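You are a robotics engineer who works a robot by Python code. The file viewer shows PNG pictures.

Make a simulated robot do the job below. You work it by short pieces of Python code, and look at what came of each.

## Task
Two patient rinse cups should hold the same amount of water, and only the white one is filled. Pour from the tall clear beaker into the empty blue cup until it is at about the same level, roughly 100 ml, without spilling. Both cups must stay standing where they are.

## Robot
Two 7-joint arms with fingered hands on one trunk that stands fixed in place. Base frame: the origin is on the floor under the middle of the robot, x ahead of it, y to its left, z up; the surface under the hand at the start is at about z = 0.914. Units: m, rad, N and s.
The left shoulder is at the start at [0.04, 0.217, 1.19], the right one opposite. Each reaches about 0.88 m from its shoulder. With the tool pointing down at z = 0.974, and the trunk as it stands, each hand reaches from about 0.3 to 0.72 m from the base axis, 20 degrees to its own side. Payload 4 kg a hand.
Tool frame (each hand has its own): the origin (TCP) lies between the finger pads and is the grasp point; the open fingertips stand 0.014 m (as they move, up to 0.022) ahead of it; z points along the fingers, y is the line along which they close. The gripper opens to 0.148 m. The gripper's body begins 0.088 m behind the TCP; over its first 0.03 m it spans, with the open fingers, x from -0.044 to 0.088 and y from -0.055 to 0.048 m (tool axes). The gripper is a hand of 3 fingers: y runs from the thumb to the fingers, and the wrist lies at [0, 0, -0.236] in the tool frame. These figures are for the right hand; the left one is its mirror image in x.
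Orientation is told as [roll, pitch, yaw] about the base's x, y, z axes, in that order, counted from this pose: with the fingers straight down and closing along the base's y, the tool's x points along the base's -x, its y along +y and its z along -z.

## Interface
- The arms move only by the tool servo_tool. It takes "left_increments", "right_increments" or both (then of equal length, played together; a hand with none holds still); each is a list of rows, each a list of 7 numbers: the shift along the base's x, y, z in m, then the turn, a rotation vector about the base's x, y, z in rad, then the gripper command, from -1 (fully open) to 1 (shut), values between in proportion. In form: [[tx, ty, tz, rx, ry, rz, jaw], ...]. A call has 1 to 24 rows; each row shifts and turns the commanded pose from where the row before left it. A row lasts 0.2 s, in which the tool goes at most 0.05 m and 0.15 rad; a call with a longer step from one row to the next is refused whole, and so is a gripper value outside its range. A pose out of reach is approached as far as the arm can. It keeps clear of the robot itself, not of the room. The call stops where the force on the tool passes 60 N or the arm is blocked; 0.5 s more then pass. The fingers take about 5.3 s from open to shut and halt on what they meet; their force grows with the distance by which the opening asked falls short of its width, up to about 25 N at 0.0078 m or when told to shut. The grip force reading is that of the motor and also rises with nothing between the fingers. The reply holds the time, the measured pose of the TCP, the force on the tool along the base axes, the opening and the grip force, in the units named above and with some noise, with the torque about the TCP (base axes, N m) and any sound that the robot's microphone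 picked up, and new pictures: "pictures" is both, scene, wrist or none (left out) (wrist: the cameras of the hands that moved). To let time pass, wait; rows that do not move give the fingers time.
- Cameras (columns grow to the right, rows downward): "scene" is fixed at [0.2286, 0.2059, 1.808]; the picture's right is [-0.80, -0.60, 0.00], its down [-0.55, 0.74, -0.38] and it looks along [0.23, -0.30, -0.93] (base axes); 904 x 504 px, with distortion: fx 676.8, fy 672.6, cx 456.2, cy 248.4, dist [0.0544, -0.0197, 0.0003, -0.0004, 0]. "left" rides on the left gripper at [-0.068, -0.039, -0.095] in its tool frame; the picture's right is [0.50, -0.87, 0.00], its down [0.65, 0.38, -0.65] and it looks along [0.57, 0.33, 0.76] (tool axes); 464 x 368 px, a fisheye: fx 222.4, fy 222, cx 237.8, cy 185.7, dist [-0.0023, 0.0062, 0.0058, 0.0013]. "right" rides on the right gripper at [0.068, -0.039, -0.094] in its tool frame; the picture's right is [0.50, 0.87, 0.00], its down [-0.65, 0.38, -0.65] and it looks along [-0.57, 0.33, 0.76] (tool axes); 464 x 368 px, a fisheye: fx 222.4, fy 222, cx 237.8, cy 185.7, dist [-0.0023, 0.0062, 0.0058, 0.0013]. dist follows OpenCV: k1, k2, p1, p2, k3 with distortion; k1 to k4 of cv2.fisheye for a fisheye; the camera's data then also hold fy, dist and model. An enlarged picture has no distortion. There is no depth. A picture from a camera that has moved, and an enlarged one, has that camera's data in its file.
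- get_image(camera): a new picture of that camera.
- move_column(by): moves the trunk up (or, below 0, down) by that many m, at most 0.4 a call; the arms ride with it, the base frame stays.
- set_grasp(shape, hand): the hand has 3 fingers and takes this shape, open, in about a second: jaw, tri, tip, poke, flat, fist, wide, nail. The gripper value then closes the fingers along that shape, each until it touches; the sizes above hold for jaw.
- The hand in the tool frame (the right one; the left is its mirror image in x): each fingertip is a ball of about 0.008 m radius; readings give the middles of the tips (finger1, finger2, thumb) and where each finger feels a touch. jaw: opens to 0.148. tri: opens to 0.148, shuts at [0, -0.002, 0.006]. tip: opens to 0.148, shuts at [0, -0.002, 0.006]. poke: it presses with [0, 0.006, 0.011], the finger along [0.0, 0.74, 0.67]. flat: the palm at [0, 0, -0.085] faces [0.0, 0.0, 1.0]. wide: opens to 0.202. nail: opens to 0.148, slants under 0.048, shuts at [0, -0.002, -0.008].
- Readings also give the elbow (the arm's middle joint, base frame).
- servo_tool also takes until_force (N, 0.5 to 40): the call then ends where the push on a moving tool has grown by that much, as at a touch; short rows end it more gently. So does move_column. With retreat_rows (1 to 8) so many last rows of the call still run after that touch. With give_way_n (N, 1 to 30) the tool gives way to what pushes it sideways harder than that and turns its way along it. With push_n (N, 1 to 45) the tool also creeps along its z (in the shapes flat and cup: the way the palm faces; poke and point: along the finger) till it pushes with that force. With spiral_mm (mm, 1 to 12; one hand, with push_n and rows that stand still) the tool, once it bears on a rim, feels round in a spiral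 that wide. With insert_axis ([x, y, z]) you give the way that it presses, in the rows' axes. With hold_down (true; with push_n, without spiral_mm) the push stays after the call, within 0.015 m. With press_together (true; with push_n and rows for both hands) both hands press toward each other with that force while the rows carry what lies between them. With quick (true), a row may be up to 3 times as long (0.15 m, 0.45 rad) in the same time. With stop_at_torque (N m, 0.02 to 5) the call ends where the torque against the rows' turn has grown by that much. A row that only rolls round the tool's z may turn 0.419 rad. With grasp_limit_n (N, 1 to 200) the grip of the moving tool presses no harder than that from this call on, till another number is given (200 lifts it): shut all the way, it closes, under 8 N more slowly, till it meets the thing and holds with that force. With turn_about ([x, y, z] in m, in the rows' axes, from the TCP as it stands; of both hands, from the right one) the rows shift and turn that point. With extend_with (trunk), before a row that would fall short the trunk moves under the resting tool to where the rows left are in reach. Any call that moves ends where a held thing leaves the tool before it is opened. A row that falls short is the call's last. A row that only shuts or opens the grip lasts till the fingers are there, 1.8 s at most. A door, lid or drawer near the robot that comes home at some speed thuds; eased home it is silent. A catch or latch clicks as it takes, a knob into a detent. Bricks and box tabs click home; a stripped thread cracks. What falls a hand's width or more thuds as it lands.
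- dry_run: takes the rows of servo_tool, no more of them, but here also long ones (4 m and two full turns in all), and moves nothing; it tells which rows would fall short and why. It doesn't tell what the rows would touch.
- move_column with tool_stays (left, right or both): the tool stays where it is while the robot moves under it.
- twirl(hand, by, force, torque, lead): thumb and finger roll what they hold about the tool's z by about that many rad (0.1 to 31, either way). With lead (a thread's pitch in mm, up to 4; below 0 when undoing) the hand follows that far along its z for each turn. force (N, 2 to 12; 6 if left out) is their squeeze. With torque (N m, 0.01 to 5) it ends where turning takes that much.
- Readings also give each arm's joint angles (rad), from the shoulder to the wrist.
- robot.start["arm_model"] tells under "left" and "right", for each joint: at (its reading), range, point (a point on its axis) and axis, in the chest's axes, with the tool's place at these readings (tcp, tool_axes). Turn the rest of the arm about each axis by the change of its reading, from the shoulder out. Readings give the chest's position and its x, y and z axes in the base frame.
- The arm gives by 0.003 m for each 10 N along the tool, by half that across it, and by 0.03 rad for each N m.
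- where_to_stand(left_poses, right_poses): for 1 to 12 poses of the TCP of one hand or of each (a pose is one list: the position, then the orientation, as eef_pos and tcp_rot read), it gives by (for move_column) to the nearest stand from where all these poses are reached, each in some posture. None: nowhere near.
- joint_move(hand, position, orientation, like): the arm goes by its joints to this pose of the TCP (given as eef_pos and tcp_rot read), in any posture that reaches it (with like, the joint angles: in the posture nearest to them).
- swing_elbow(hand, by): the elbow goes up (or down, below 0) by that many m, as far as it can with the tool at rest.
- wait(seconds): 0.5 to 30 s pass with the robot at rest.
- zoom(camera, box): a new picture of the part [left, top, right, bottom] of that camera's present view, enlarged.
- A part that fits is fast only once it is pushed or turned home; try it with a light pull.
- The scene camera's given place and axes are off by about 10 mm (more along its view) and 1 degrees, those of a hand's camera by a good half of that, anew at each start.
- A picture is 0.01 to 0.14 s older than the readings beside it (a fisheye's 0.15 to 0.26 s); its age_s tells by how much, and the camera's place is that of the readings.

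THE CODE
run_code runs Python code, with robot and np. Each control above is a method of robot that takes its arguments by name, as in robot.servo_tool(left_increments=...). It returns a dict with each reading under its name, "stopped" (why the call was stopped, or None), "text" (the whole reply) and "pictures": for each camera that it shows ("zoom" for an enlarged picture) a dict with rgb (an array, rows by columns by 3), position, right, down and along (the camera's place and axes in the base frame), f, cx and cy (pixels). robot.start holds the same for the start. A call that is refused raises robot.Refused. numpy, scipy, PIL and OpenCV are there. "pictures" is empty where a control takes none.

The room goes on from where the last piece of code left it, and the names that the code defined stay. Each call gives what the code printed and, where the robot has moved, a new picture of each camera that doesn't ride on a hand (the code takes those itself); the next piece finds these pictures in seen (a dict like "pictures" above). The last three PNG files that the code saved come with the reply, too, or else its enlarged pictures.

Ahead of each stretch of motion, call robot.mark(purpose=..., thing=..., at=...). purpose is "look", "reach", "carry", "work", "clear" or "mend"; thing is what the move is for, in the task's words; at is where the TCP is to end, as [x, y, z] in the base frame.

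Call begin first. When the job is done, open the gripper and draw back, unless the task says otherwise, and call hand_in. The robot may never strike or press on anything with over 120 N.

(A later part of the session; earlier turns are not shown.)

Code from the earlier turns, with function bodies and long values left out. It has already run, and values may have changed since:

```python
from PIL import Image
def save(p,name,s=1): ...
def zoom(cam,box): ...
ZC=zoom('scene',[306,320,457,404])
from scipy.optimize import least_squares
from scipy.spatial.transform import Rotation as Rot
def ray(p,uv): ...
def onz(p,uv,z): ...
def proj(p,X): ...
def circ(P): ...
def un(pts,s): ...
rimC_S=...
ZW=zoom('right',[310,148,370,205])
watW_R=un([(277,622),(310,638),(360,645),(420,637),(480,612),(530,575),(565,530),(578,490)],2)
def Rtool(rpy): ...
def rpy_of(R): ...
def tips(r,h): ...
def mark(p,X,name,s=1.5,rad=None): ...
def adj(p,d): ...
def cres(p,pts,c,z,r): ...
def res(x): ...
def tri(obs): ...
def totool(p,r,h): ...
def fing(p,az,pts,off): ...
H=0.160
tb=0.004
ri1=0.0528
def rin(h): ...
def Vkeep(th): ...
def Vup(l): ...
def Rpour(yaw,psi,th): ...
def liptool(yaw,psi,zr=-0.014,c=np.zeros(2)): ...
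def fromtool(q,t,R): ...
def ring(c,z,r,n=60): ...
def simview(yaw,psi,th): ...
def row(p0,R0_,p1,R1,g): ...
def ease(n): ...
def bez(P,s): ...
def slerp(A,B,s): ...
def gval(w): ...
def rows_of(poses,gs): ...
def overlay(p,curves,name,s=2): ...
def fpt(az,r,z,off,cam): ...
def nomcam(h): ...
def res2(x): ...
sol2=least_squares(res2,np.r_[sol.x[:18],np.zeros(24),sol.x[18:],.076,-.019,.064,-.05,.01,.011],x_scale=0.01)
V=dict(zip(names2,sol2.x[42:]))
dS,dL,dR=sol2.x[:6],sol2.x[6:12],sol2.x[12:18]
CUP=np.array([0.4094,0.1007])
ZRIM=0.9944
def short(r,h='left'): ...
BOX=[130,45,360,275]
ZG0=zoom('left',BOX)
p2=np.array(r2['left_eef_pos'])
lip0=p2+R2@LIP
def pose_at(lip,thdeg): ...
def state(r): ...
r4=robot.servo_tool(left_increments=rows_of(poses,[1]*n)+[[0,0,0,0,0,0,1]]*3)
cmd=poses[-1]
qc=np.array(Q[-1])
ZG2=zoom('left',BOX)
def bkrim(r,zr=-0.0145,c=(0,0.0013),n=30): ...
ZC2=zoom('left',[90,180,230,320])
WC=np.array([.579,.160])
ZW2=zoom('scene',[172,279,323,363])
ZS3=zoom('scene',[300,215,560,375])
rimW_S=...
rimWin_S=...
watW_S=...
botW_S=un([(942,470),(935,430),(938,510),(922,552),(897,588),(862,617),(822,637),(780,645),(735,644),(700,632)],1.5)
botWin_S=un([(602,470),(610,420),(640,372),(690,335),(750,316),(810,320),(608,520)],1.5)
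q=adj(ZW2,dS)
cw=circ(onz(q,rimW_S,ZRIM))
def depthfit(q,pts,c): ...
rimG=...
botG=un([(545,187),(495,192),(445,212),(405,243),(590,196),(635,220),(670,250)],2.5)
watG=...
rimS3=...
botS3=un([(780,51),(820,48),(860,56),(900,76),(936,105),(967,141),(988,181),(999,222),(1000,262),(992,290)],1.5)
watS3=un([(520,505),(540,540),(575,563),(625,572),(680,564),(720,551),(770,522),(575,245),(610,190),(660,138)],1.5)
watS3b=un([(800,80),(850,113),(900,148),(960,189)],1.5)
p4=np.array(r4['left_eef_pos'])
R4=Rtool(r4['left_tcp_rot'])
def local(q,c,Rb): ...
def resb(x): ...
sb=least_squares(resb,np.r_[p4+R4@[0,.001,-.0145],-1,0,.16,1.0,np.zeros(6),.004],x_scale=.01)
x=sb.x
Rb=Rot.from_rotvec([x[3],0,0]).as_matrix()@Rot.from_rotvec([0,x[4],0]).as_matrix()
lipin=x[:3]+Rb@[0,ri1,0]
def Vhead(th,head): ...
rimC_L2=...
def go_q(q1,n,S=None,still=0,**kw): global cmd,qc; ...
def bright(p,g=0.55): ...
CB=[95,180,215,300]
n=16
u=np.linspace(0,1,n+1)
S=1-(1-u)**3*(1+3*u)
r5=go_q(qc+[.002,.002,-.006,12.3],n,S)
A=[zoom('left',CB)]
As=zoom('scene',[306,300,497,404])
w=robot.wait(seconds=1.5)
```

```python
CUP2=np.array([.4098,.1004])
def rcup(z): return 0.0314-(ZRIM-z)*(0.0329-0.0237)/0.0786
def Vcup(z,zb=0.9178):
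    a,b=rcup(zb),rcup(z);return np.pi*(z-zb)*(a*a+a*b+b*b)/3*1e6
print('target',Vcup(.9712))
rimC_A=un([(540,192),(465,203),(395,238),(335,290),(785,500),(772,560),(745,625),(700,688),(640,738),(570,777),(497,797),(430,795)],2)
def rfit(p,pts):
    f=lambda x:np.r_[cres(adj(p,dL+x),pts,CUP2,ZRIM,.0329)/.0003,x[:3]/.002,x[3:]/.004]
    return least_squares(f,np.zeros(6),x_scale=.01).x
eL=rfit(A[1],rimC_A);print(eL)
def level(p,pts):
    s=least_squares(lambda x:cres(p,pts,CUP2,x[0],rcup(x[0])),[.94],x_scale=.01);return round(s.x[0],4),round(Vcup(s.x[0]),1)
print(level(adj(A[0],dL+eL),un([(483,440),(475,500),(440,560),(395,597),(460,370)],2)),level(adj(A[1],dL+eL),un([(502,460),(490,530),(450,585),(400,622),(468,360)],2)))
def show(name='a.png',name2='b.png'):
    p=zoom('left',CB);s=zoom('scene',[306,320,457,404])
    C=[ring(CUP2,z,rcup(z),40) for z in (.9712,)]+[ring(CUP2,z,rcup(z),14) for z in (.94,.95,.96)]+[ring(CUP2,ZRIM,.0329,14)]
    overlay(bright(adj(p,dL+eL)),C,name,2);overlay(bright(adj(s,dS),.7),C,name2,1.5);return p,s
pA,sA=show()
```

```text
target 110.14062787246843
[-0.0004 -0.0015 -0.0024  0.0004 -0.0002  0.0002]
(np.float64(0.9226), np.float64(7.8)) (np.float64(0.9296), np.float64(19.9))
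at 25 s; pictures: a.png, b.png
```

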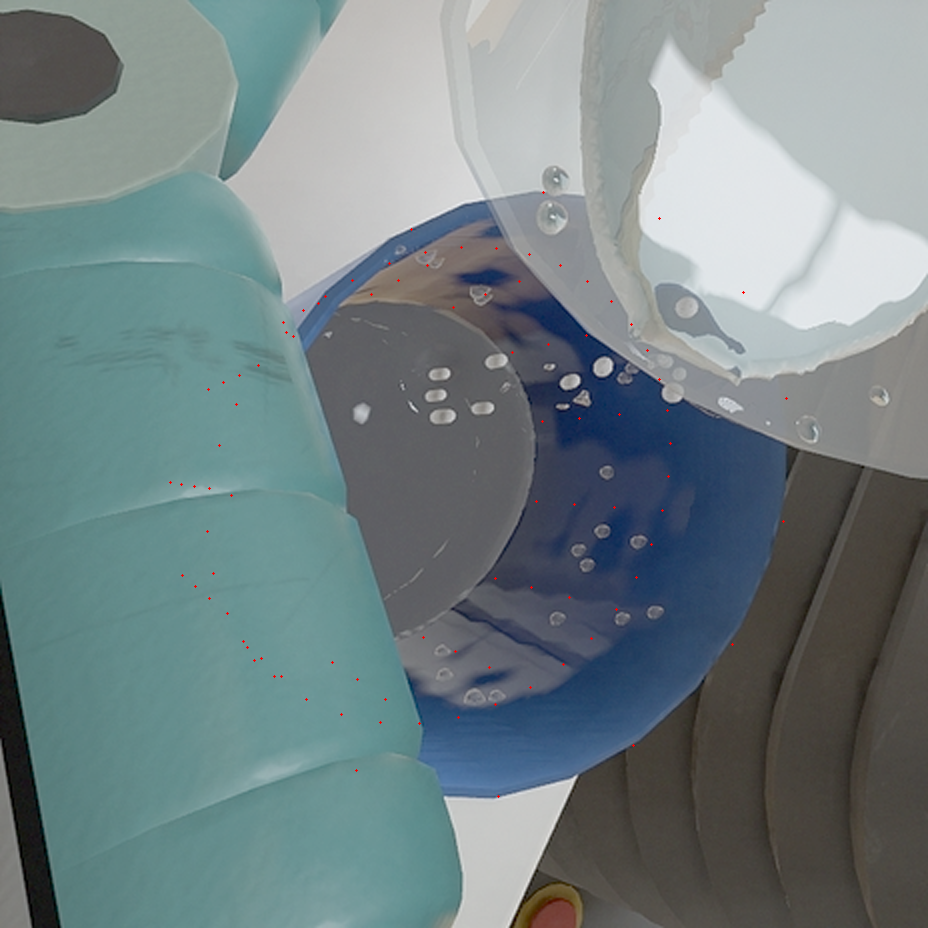

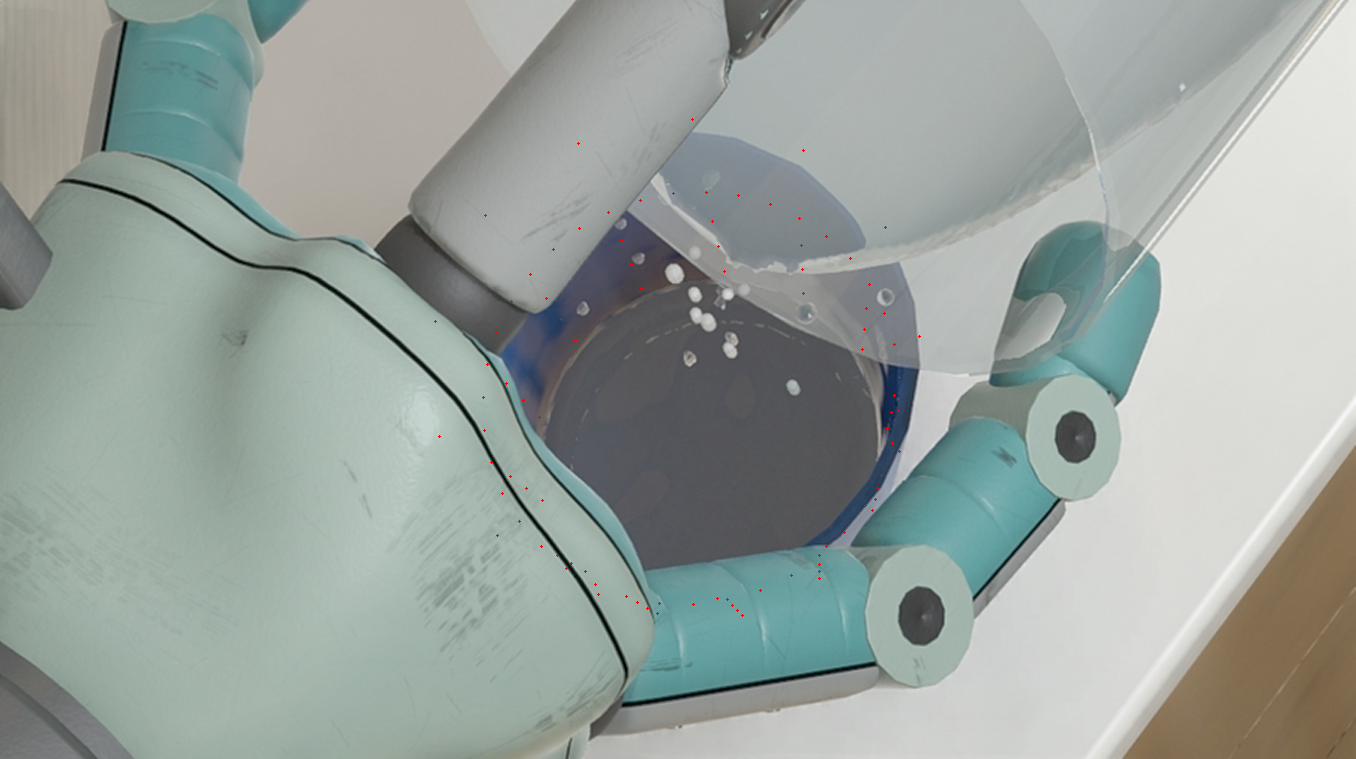

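```python
from scipy.ndimage import map_coordinates
ZZ=np.arange(.925,.986,.0005);AZ=np.radians(np.linspace(168,210,22))
def autolevel(p,verbose=False):
    q=adj(p,dL+eL);im=p['rgb'].astype(float)
    X=np.array([[CUP2[0]+rcup(z)*np.cos(a),CUP2[1]+rcup(z)*np.sin(a),z] for z in ZZ for a in AZ]);u=proj(q,X)
    c=np.stack([map_coordinates(im[...,k],[u[:,1],u[:,0]],order=1) for k in range(3)],1).reshape(len(ZZ),len(AZ),3)
    s=np.median((c[...,2]-c[...,1])/(c[...,2]+c[...,1]+1),axis=1)
    if verbose:print(np.round(s[::3],2))
    b=s>np.median(s[:12])+0.09
    cost=[b[:i].sum()+(~b[i:]).sum() for i in range(len(ZZ))]
    return ZZ[int(np.argmin(cost))]
ztest=autolevel(pA,True);ok=abs(ztest-.9378)<.002;print('test',ztest,ok)
r6=go_q(qc+[0,.003,-.002,3.6],7)
print(r6['t'],state(r6),r6['stopped'])
B=[];back=False;t=r6['t'];vprev=None
while t<r6['t']+9:
    z=robot.zoom(camera='left',box=CB);p=z['pictures']['zoom'];lv=autolevel(p);v=Vcup(lv);B.append(p)
    rate=0 if vprev is None else max(0,(v-vprev)/(t-tprev));print(round(t,1),round(lv,4),round(v),round(rate,1))
    if not ok: break
    if v>90 and v+0.8*rate>=108: back=True;break
    vprev,tprev=v,t
    t=robot.wait(seconds=0.5)['t']
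if back:
    n=7;u=np.linspace(0,1,n+1)
    r7=go_q(qc+[0,0,.011,-14],n,1-(1-u)**3*(1+3*u));short(r7);print(state(r7))
Image.fromarray(np.hstack([bright(B[i])['rgb'] for i in np.linspace(0,len(B)-1,4).astype(int)])).save('c.png')
pB,sB=show()
```

```text
[0.03 0.03 0.03 0.03 0.03 0.03 0.03 0.02 0.06 0.18 0.2  0.21 0.22 0.24 0.26 0.28 0.28 0.31 0.31 0.29 0.29 0.28 0.3  0.32 0.34 0.41 0.41 0.37 0.32
 0.32 0.37 0.4  0.4  0.4  0.37 0.36 0.36 0.35 0.34 0.32 0.31]
test 0.9374999999999987 True
30.0 (array([0.4106, 0.0938, 1.0139]), np.float64(72.63644887035896)) None
30.0 0.9555 72 0
30.9 0.9635 91 20.8
31.8 0.9685 103 13.8
stopped None
t: 33.8
left_eef_pos: [0.4107, 0.0513, 1.066]
left_tcp_rot: [-1.026, -0.119, -0.072]
left_contact_force: [1.5, 0.4, -4.0]
left_torque: [0.22, -0.02, 0.01]
left_grip_width: 0.0974
left_grip_force: 23.6
left_shape: jaw
left_fingertips: [[-0.0503, 0.0323, 0.0063], [0.049, 0.0322, 0.0057], [0.0002, -0.0536, 0.0054]]
left_touch: [[-0.0459, 0.0318, 0.0065], [0.0458, 0.03, 0.0063], [0.0006, -0.0487, 0.0056]]
left_joint angles: [1.112, 0.878, -0.958, 2.15, -1.583, 1.15, -0.916]
left_elbow: [0.2773, 0.4821, 1.0963]
left joints allow a turn about the tool's z of: [1.92, -3.84]
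(array([0.4107, 0.0925, 1.0255]), np.float64(59.03069342348327))
at 34 s; pictures: scene, c.png, a.png, b.png
```

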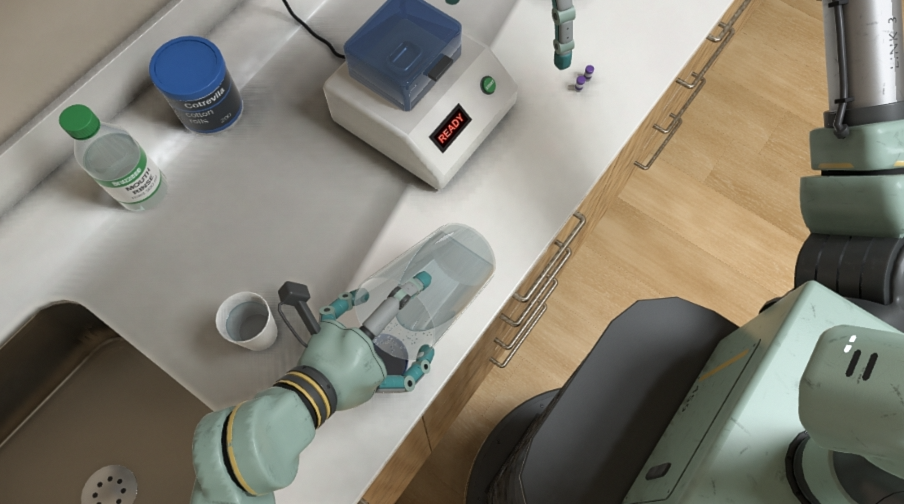

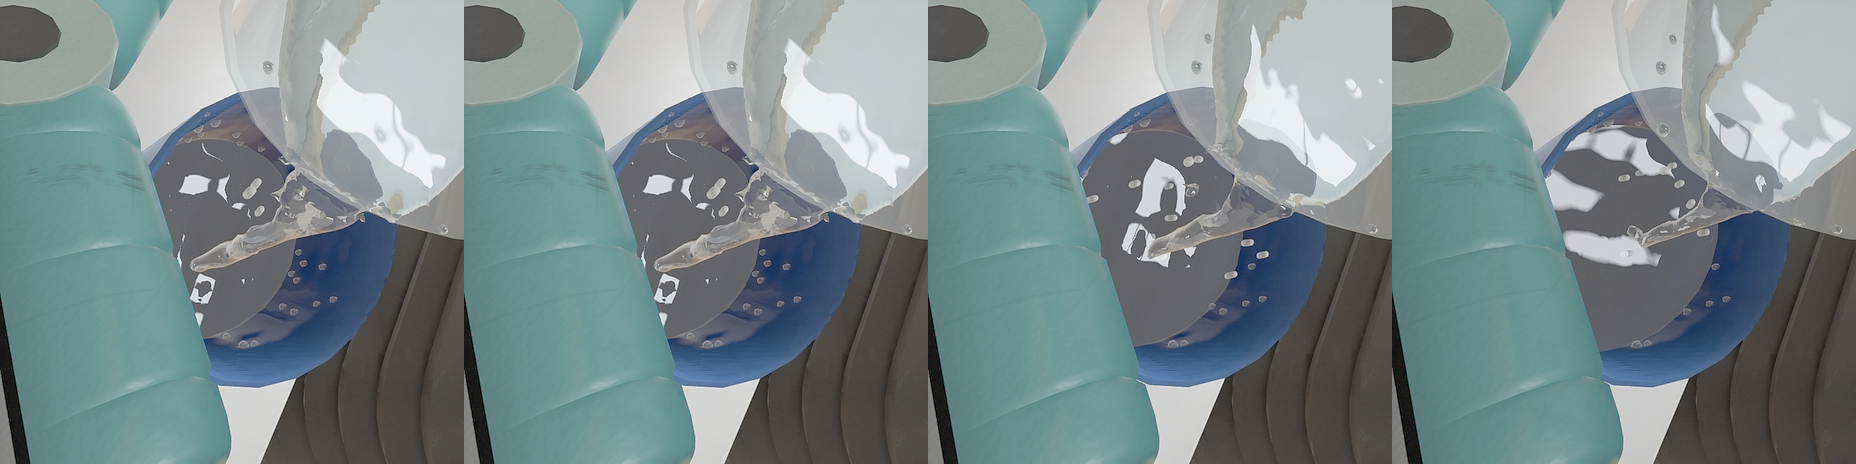

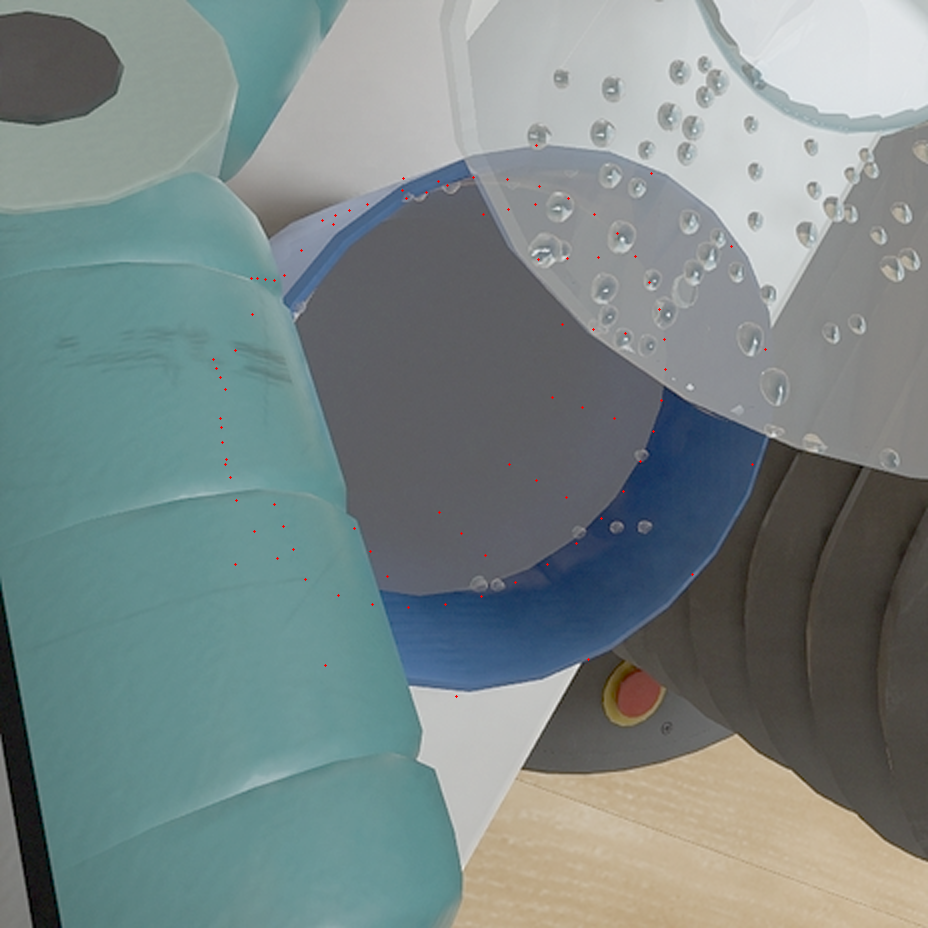

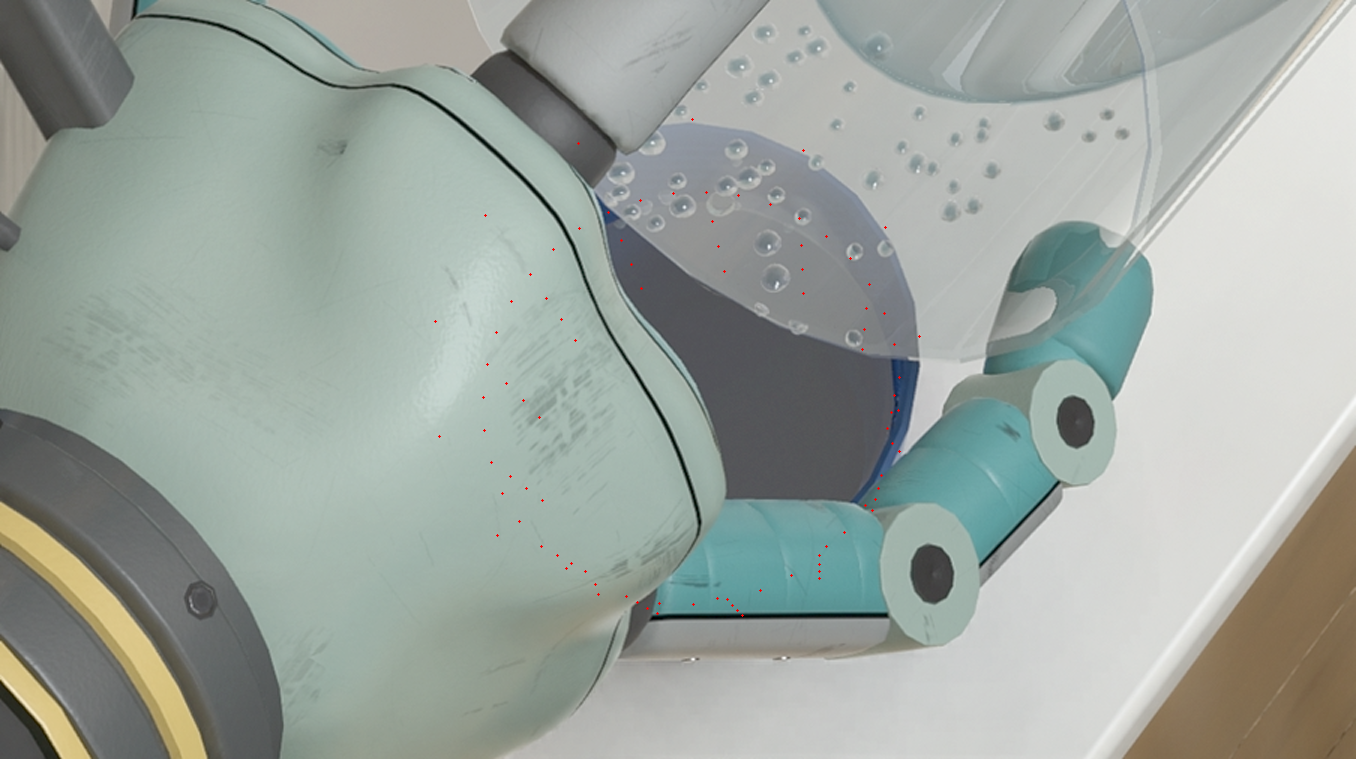

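```python
e2=rfit(pB,un([(465,157),(400,188),(335,238),(285,295),(768,440),(752,495),(718,555),(670,608),(610,650),(540,678),(470,691),(415,686),(600,150),(660,172),(710,207),(748,258)],2))
print(e2,level(adj(pB,dL+e2),un([(664,390),(652,435),(615,500),(560,548),(520,572),(440,594),(390,592),(665,340),(530,183)],2)))
print('scene',level(adj(sB,dS),un([(750,205),(800,228),(840,262),(875,310),(620,222)],1.5)))
ZG3=zoom('left',BOX)
Image.fromarray(np.hstack([ZG0['rgb'],ZG3['rgb']])).resize((1856,928),Image.LANCZOS).save('a.png')
print(qc,lip0)
```

```text
[-0.0013 -0.0014 -0.0033  0.0008 -0.0021  0.001 ] (np.float64(0.9685), np.float64(103.1))
scene (np.float64(0.9667), np.float64(98.8))
[ 0.4102  0.093   1.025  58.9   ] [0.5145 0.018  1.0742]
at 34 s; pictures: a.png
```

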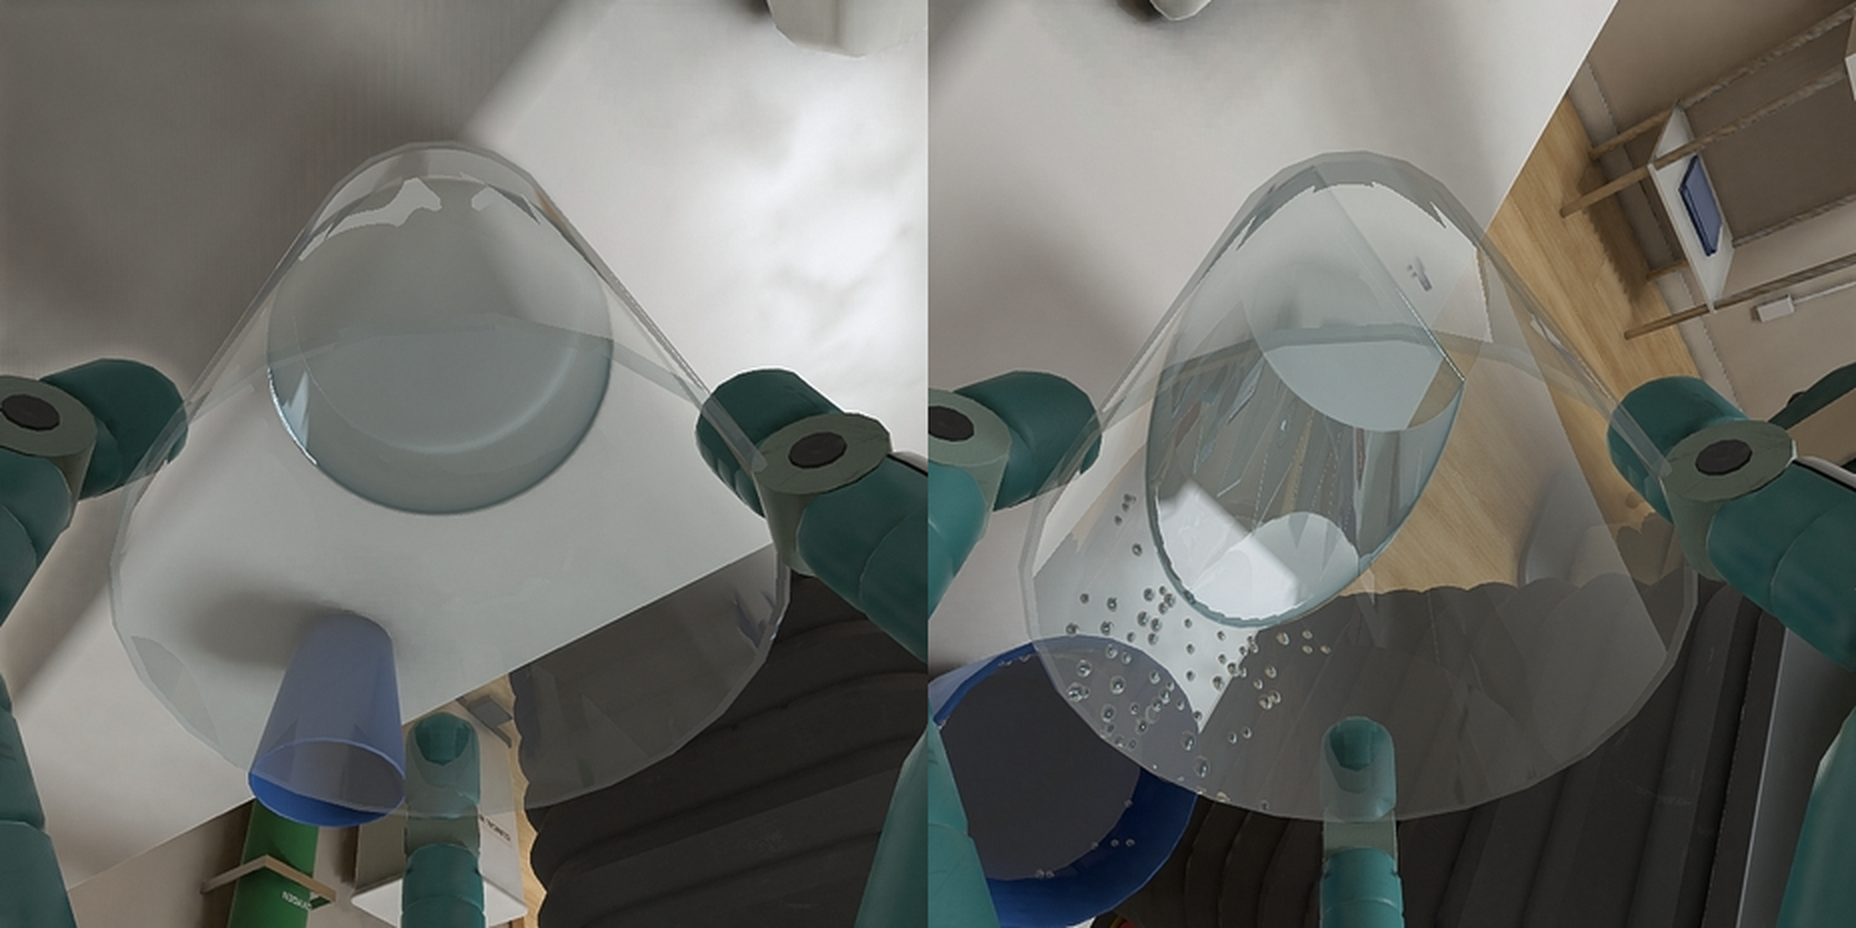

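```python
def level2(p,pts,c):
    s=least_squares(lambda x:cres(p,pts,c,x[0],rcup(x[0])),[.94],x_scale=.01);return round(s.x[0],4),round(Vcup(s.x[0]),1)
print('white scene',level2(adj(ZW2,dS),watW_S,cw[:2]),depthfit(adj(ZW2,dS),watW_S,cw[:2]))
qq=adj(ZW,dR+sol2.x[30:36]);print('white right',level2(qq,watW_R,[V['wx'],V['wy']]))
wp=un([(664,390),(652,435),(615,500),(560,548),(520,572),(440,594),(390,592),(665,340),(530,183)],2)
print('blue hand',level2(adj(pB,dL+e2),wp,CUP2),depthfit(adj(pB,dL+e2),wp,CUP2))
cb=circ(onz(adj(ZC,dS),rimC_S,ZRIM));print(cb,'blue scene',level2(adj(sB,dS),un([(750,205),(800,228),(840,262),(875,310),(620,222)],1.5),cb[:2]))
```

```text
white scene (np.float64(0.9691), np.float64(104.7)) (array([0.9715, 0.0277]), np.float64(0.0003429155031576437))
white right (np.float64(0.9695), np.float64(105.7))
blue hand (np.float64(0.9685), np.float64(103.1)) (array([0.9688, 0.0282]), np.float64(0.00016633624653137125))
[0.4095 0.1007 0.033  0.0001] blue scene (np.float64(0.9678), np.float64(101.5))
at 34 s; pictures: none, as the robot has not moved
```

```python
def zlip(c,th): return lip0[2]+c+0.16*(np.cos(np.radians(th+2.3))-np.cos(np.radians(2.3)))
c0=qc[2]-zlip(0,qc[3]);n=20;poses=[]
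for s in ease(n):
    q=bez([[qc[0],qc[1],c0,qc[3]],[0.44,0.06,0.03,35],[lip0[0],lip0[1],0.03,0],[lip0[0],lip0[1]-.001,0.005,0]],s)
    poses.append(pose_at([q[0],q[1],zlip(q[2],q[3])],q[3]))
BP=np.vstack([ring([0,.002],z,.0545-(z+.0145)*.04,40) for z in np.linspace(-.0145,.1455,30)]);CR=ring(CUP2,ZRIM,.033,40)
gap=[np.linalg.norm((p+BP@R.T)[:,None]-CR,axis=2).min() for p,R in poses];print(np.round(gap,3))
assert min(gap)>0.01
robot.mark(purpose='carry',thing='tall clear beaker',at=[float(v) for v in p2])
r8=robot.servo_tool(left_increments=rows_of(poses,[1]*n));short(r8)
assert r8['stopped'] is None
dz=r8['left_eef_pos'][2]-p2[2]+0.002
r9=robot.servo_tool(left_increments=[[0,0,-float(dz)/4,0,0,0,1]]*4,until_force=3.0);short(r9)
save(zoom('right',[285,110,405,235]),'a.png',2);save(zoom('scene',[290,130,500,290]),'b.png',1.5)
```

```text
[0.014 0.015 0.018 0.023 0.03  0.037 0.045 0.053 0.061 0.067 0.072 0.076 0.08  0.083 0.085 0.086 0.088 0.088 0.089 0.089 0.089]
stopped None
t: 39.1
left_eef_pos: [0.5156, -0.0382, 1.0644]
left_tcp_rot: [-0.001, -0.004, -0.144]
left_contact_force: [-0.1, -0.2, -2.0]
left_torque: [-0.02, 0.02, 0.02]
left_grip_width: 0.0978
left_grip_force: 23.8
left_shape: jaw
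left_fingertips: [[-0.0503, 0.0323, 0.0063], [0.0493, 0.0306, 0.0062], [0.0002, -0.0536, 0.0054]]
left_touch: [[-0.0456, 0.0314, 0.0058], [0.0447, 0.0297, 0.0059], [0.0004, -0.0484, 0.0065]]
left_joint angles: [1.859, 0.086, -1.655, 1.344, -1.902, 1.915, -1.086]
left_elbow: [0.3919, 0.2179, 1.2912]
left joints allow a turn about the tool's z of: [1.92, -4.538]
stopped None
t: 40.2
left_eef_pos: [0.5152, -0.0382, 1.0595]
left_tcp_rot: [-0.001, -0.004, -0.144]
left_contact_force: [1.1, -0.6, -0.5]
left_torque: [-0.03, -0.01, -0.01]
left_grip_width: 0.0978
left_grip_force: 23.6
left_shape: jaw
left_fingertips: [[-0.0503, 0.0323, 0.0063], [0.0493, 0.0306, 0.0062], [0.0002, -0.0536, 0.0054]]
left_touch: [[-0.0461, 0.0303, 0.0059], [0.0446, 0.0304, 0.0056], [-0.0002, -0.0489, 0.0058]]
left_joint angles: [1.85, 0.087, -1.656, 1.349, -1.906, 1.908, -1.077]
left_elbow: [0.3946, 0.2195, 1.2919]
left joints allow a turn about the tool's z of: [1.92, -4.538]
at 40 s; pictures: scene, a.png, b.png
```

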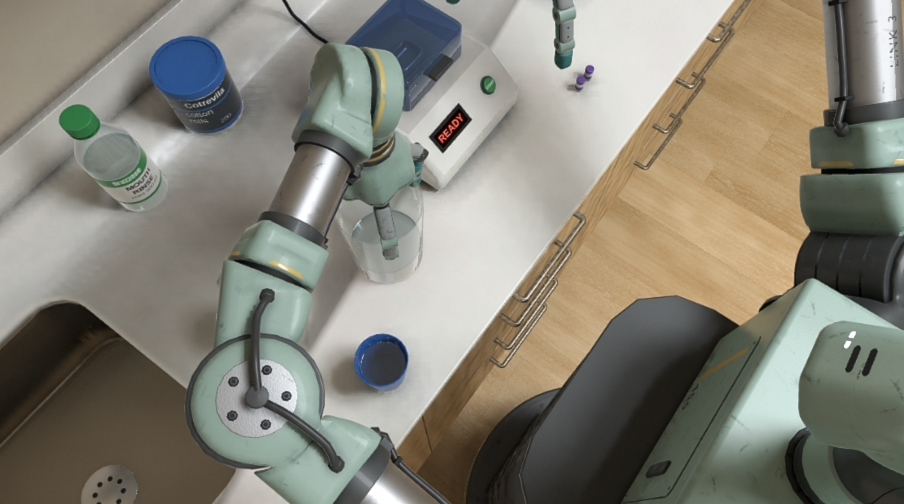

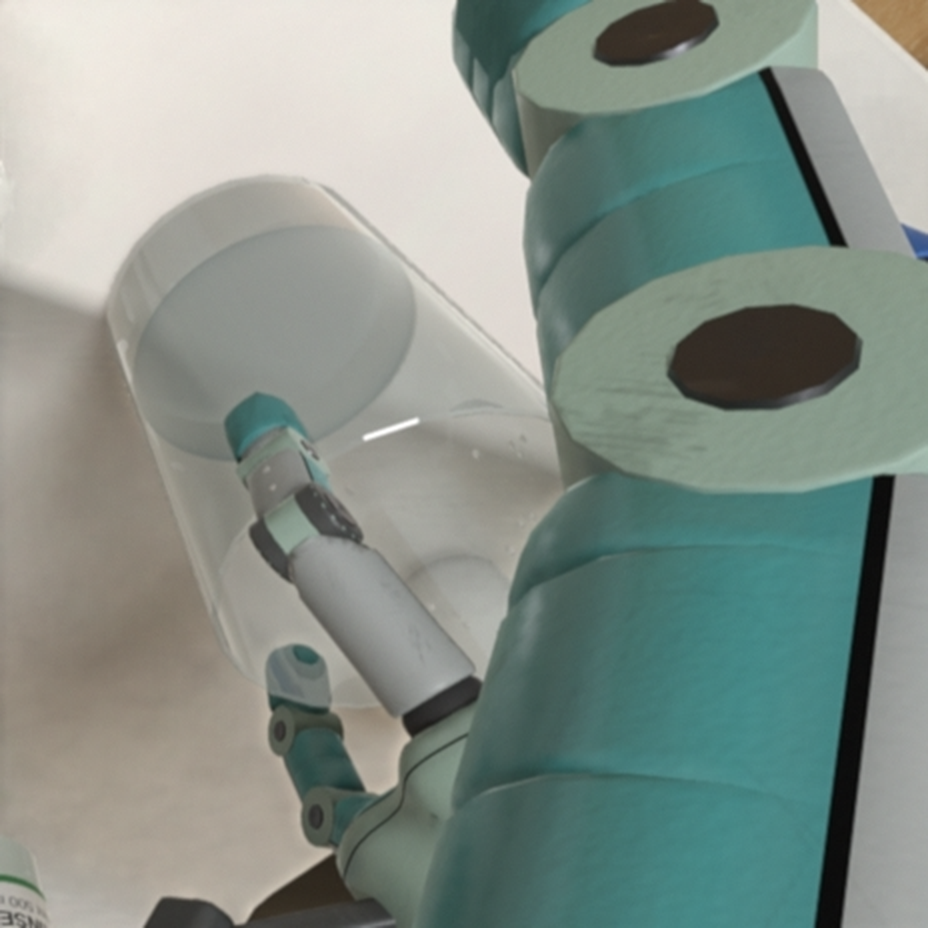

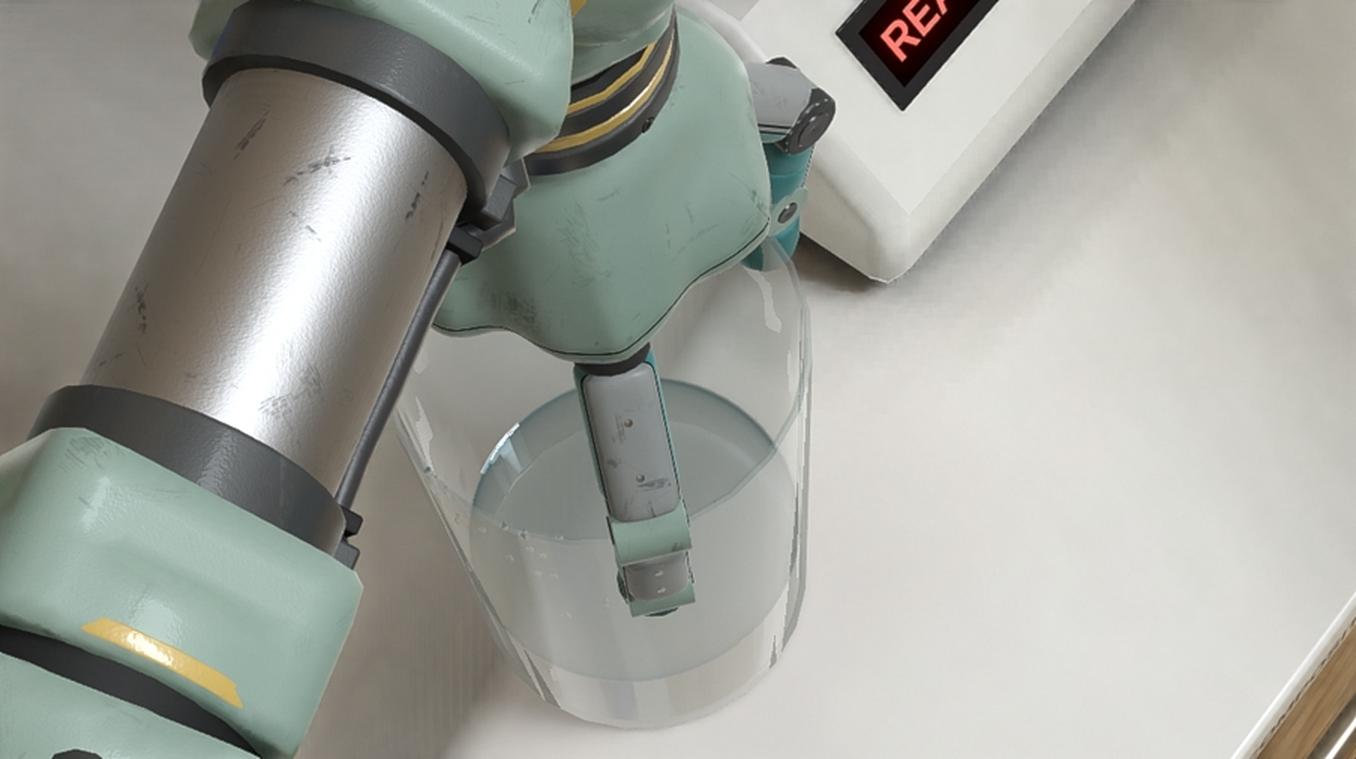

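```python
robot.mark(purpose='clear',thing='tall clear beaker',at=[.515,-.038,1.21])
ra=robot.servo_tool(left_increments=[[0,0,0,0,0,0,-1]]);print(ra['left_grip_width'],ra['stopped'])
assert ra['left_grip_width']>0.13
rb=robot.servo_tool(left_increments=[[0,0,float(.15*k),0,0,0,-1] for k in np.diff(ease(8))]);short(rb)
ZE=zoom('scene',[306,320,457,404]);overlay(adj(ZE,dS),[ring(cb[:2],.9692,rcup(.9692),30),ring(cb[:2],ZRIM,.0329,14)],'a.png',1.5)
save(zoom('scene',[200,150,520,430]),'b.png',1.5)
overlay(adj(robot.get_image(camera='left')['pictures']['left'],dL),[ring(cw[:2],ZRIM,.0329,10)],'c.png',2)
```

```text
0.1471 None
stopped None
t: 43.7
left_eef_pos: [0.5154, -0.0376, 1.2079]
left_tcp_rot: [-0.001, -0.004, -0.144]
left_contact_force: [0.4, -0.8, 0.1]
left_torque: [-0.01, 0.01, 0.01]
left_grip_width: 0.1471
left_grip_force: 0.1
left_shape: jaw
left_fingertips: [[-0.0715, 0.0403, 0.0064], [0.0715, 0.0412, 0.0065], [0.0004, -0.082, 0.0061]]
left_joint angles: [2.136, 0.0, -1.705, 1.037, -1.773, 2.161, -1.419]
left_elbow: [0.3514, 0.1866, 1.3855]
left joints allow a turn about the tool's z of: [1.571, -4.887]
at 44 s; pictures: scene, a.png, b.png, c.png
```

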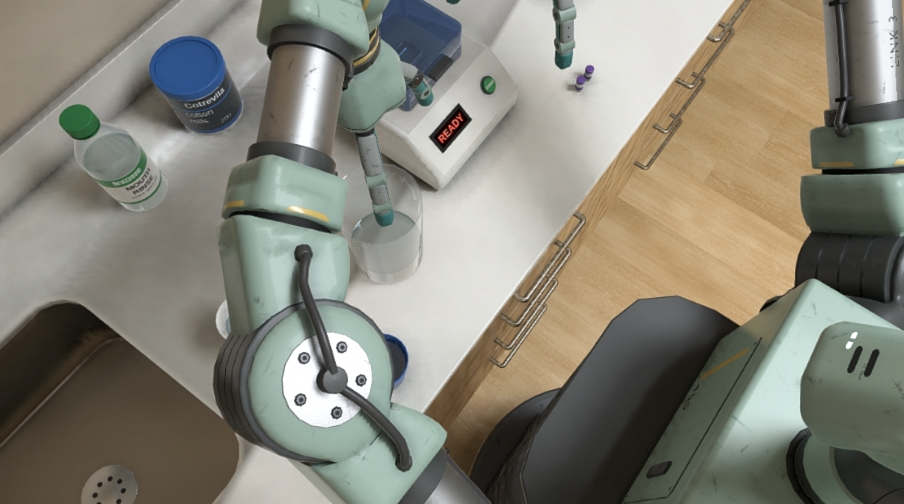

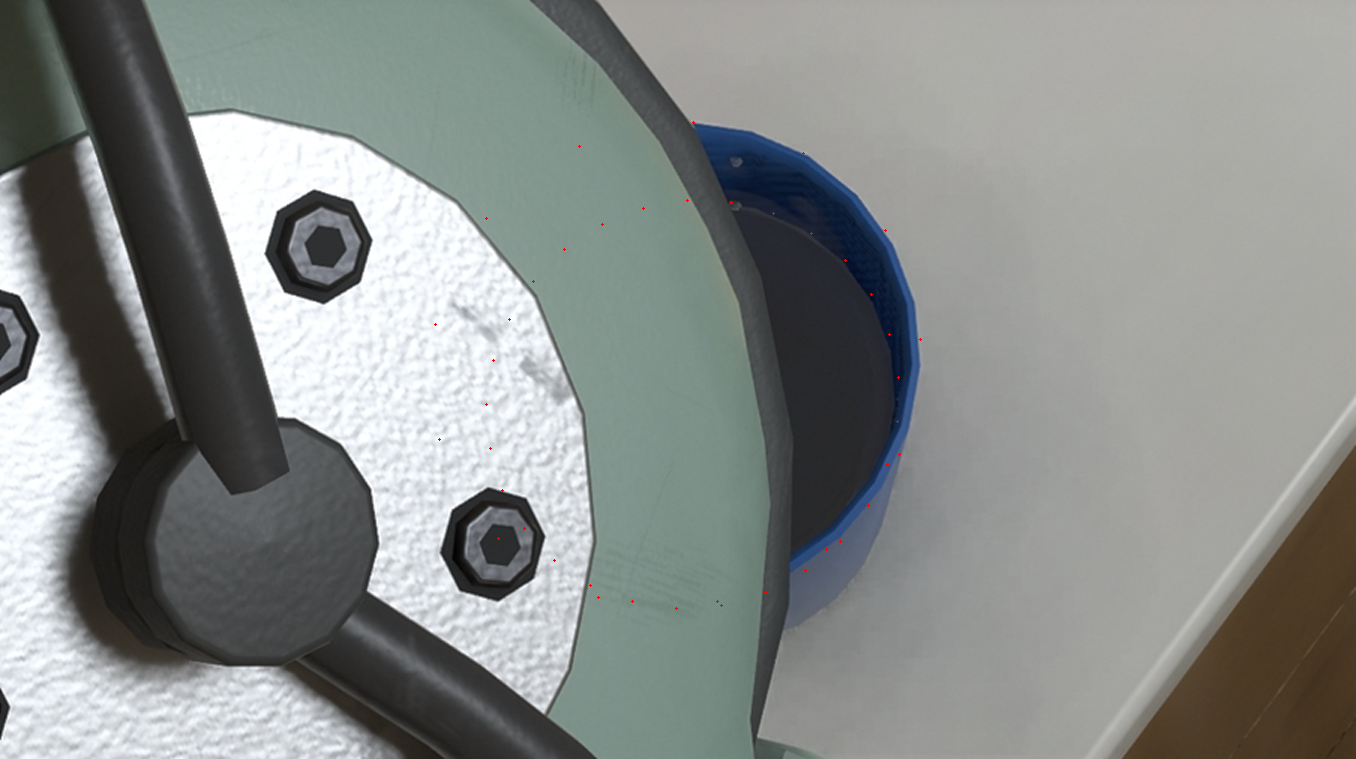

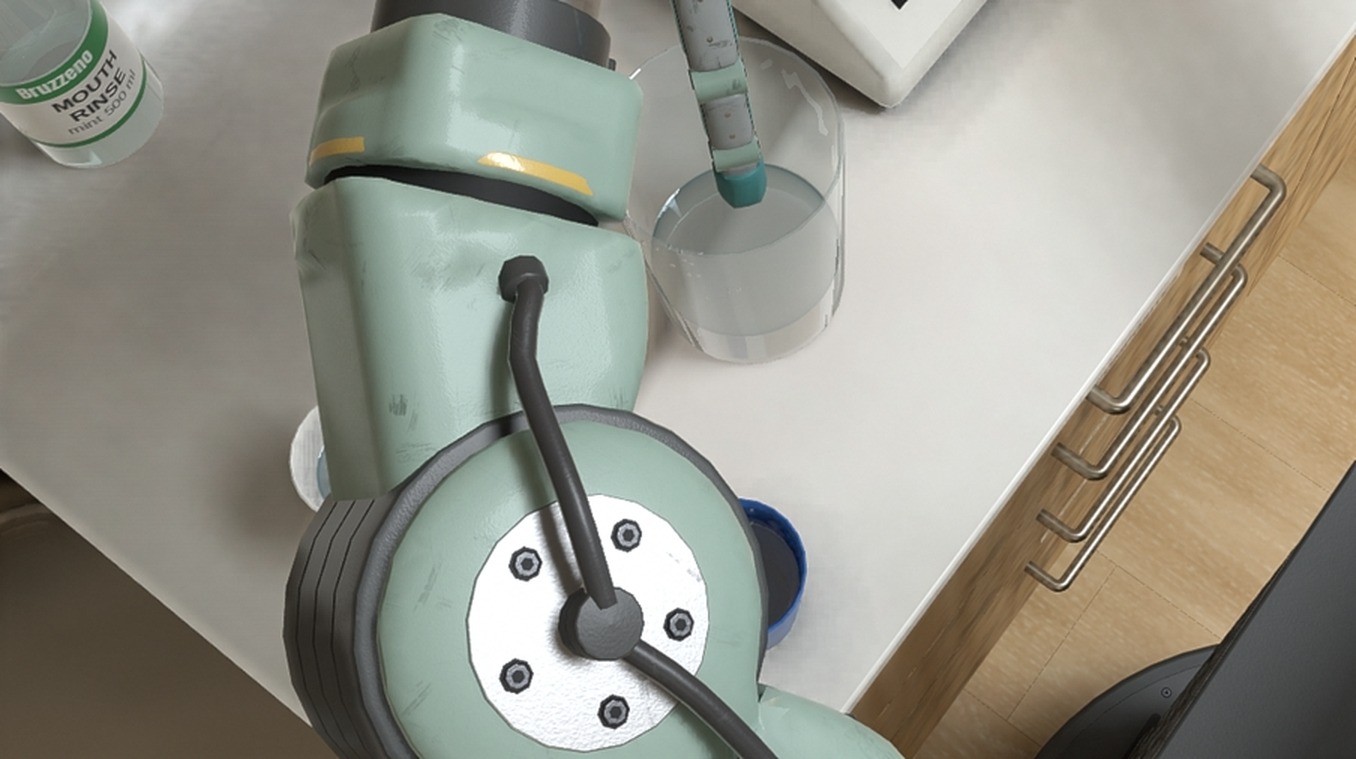

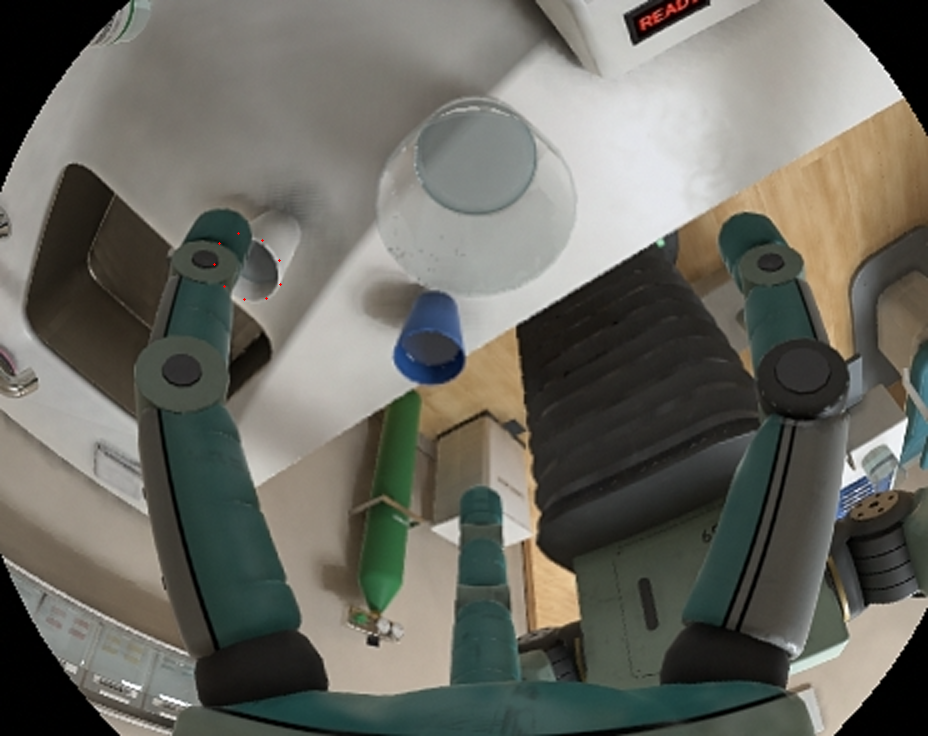

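Request:
hand_in()

```text
Handed in.
```

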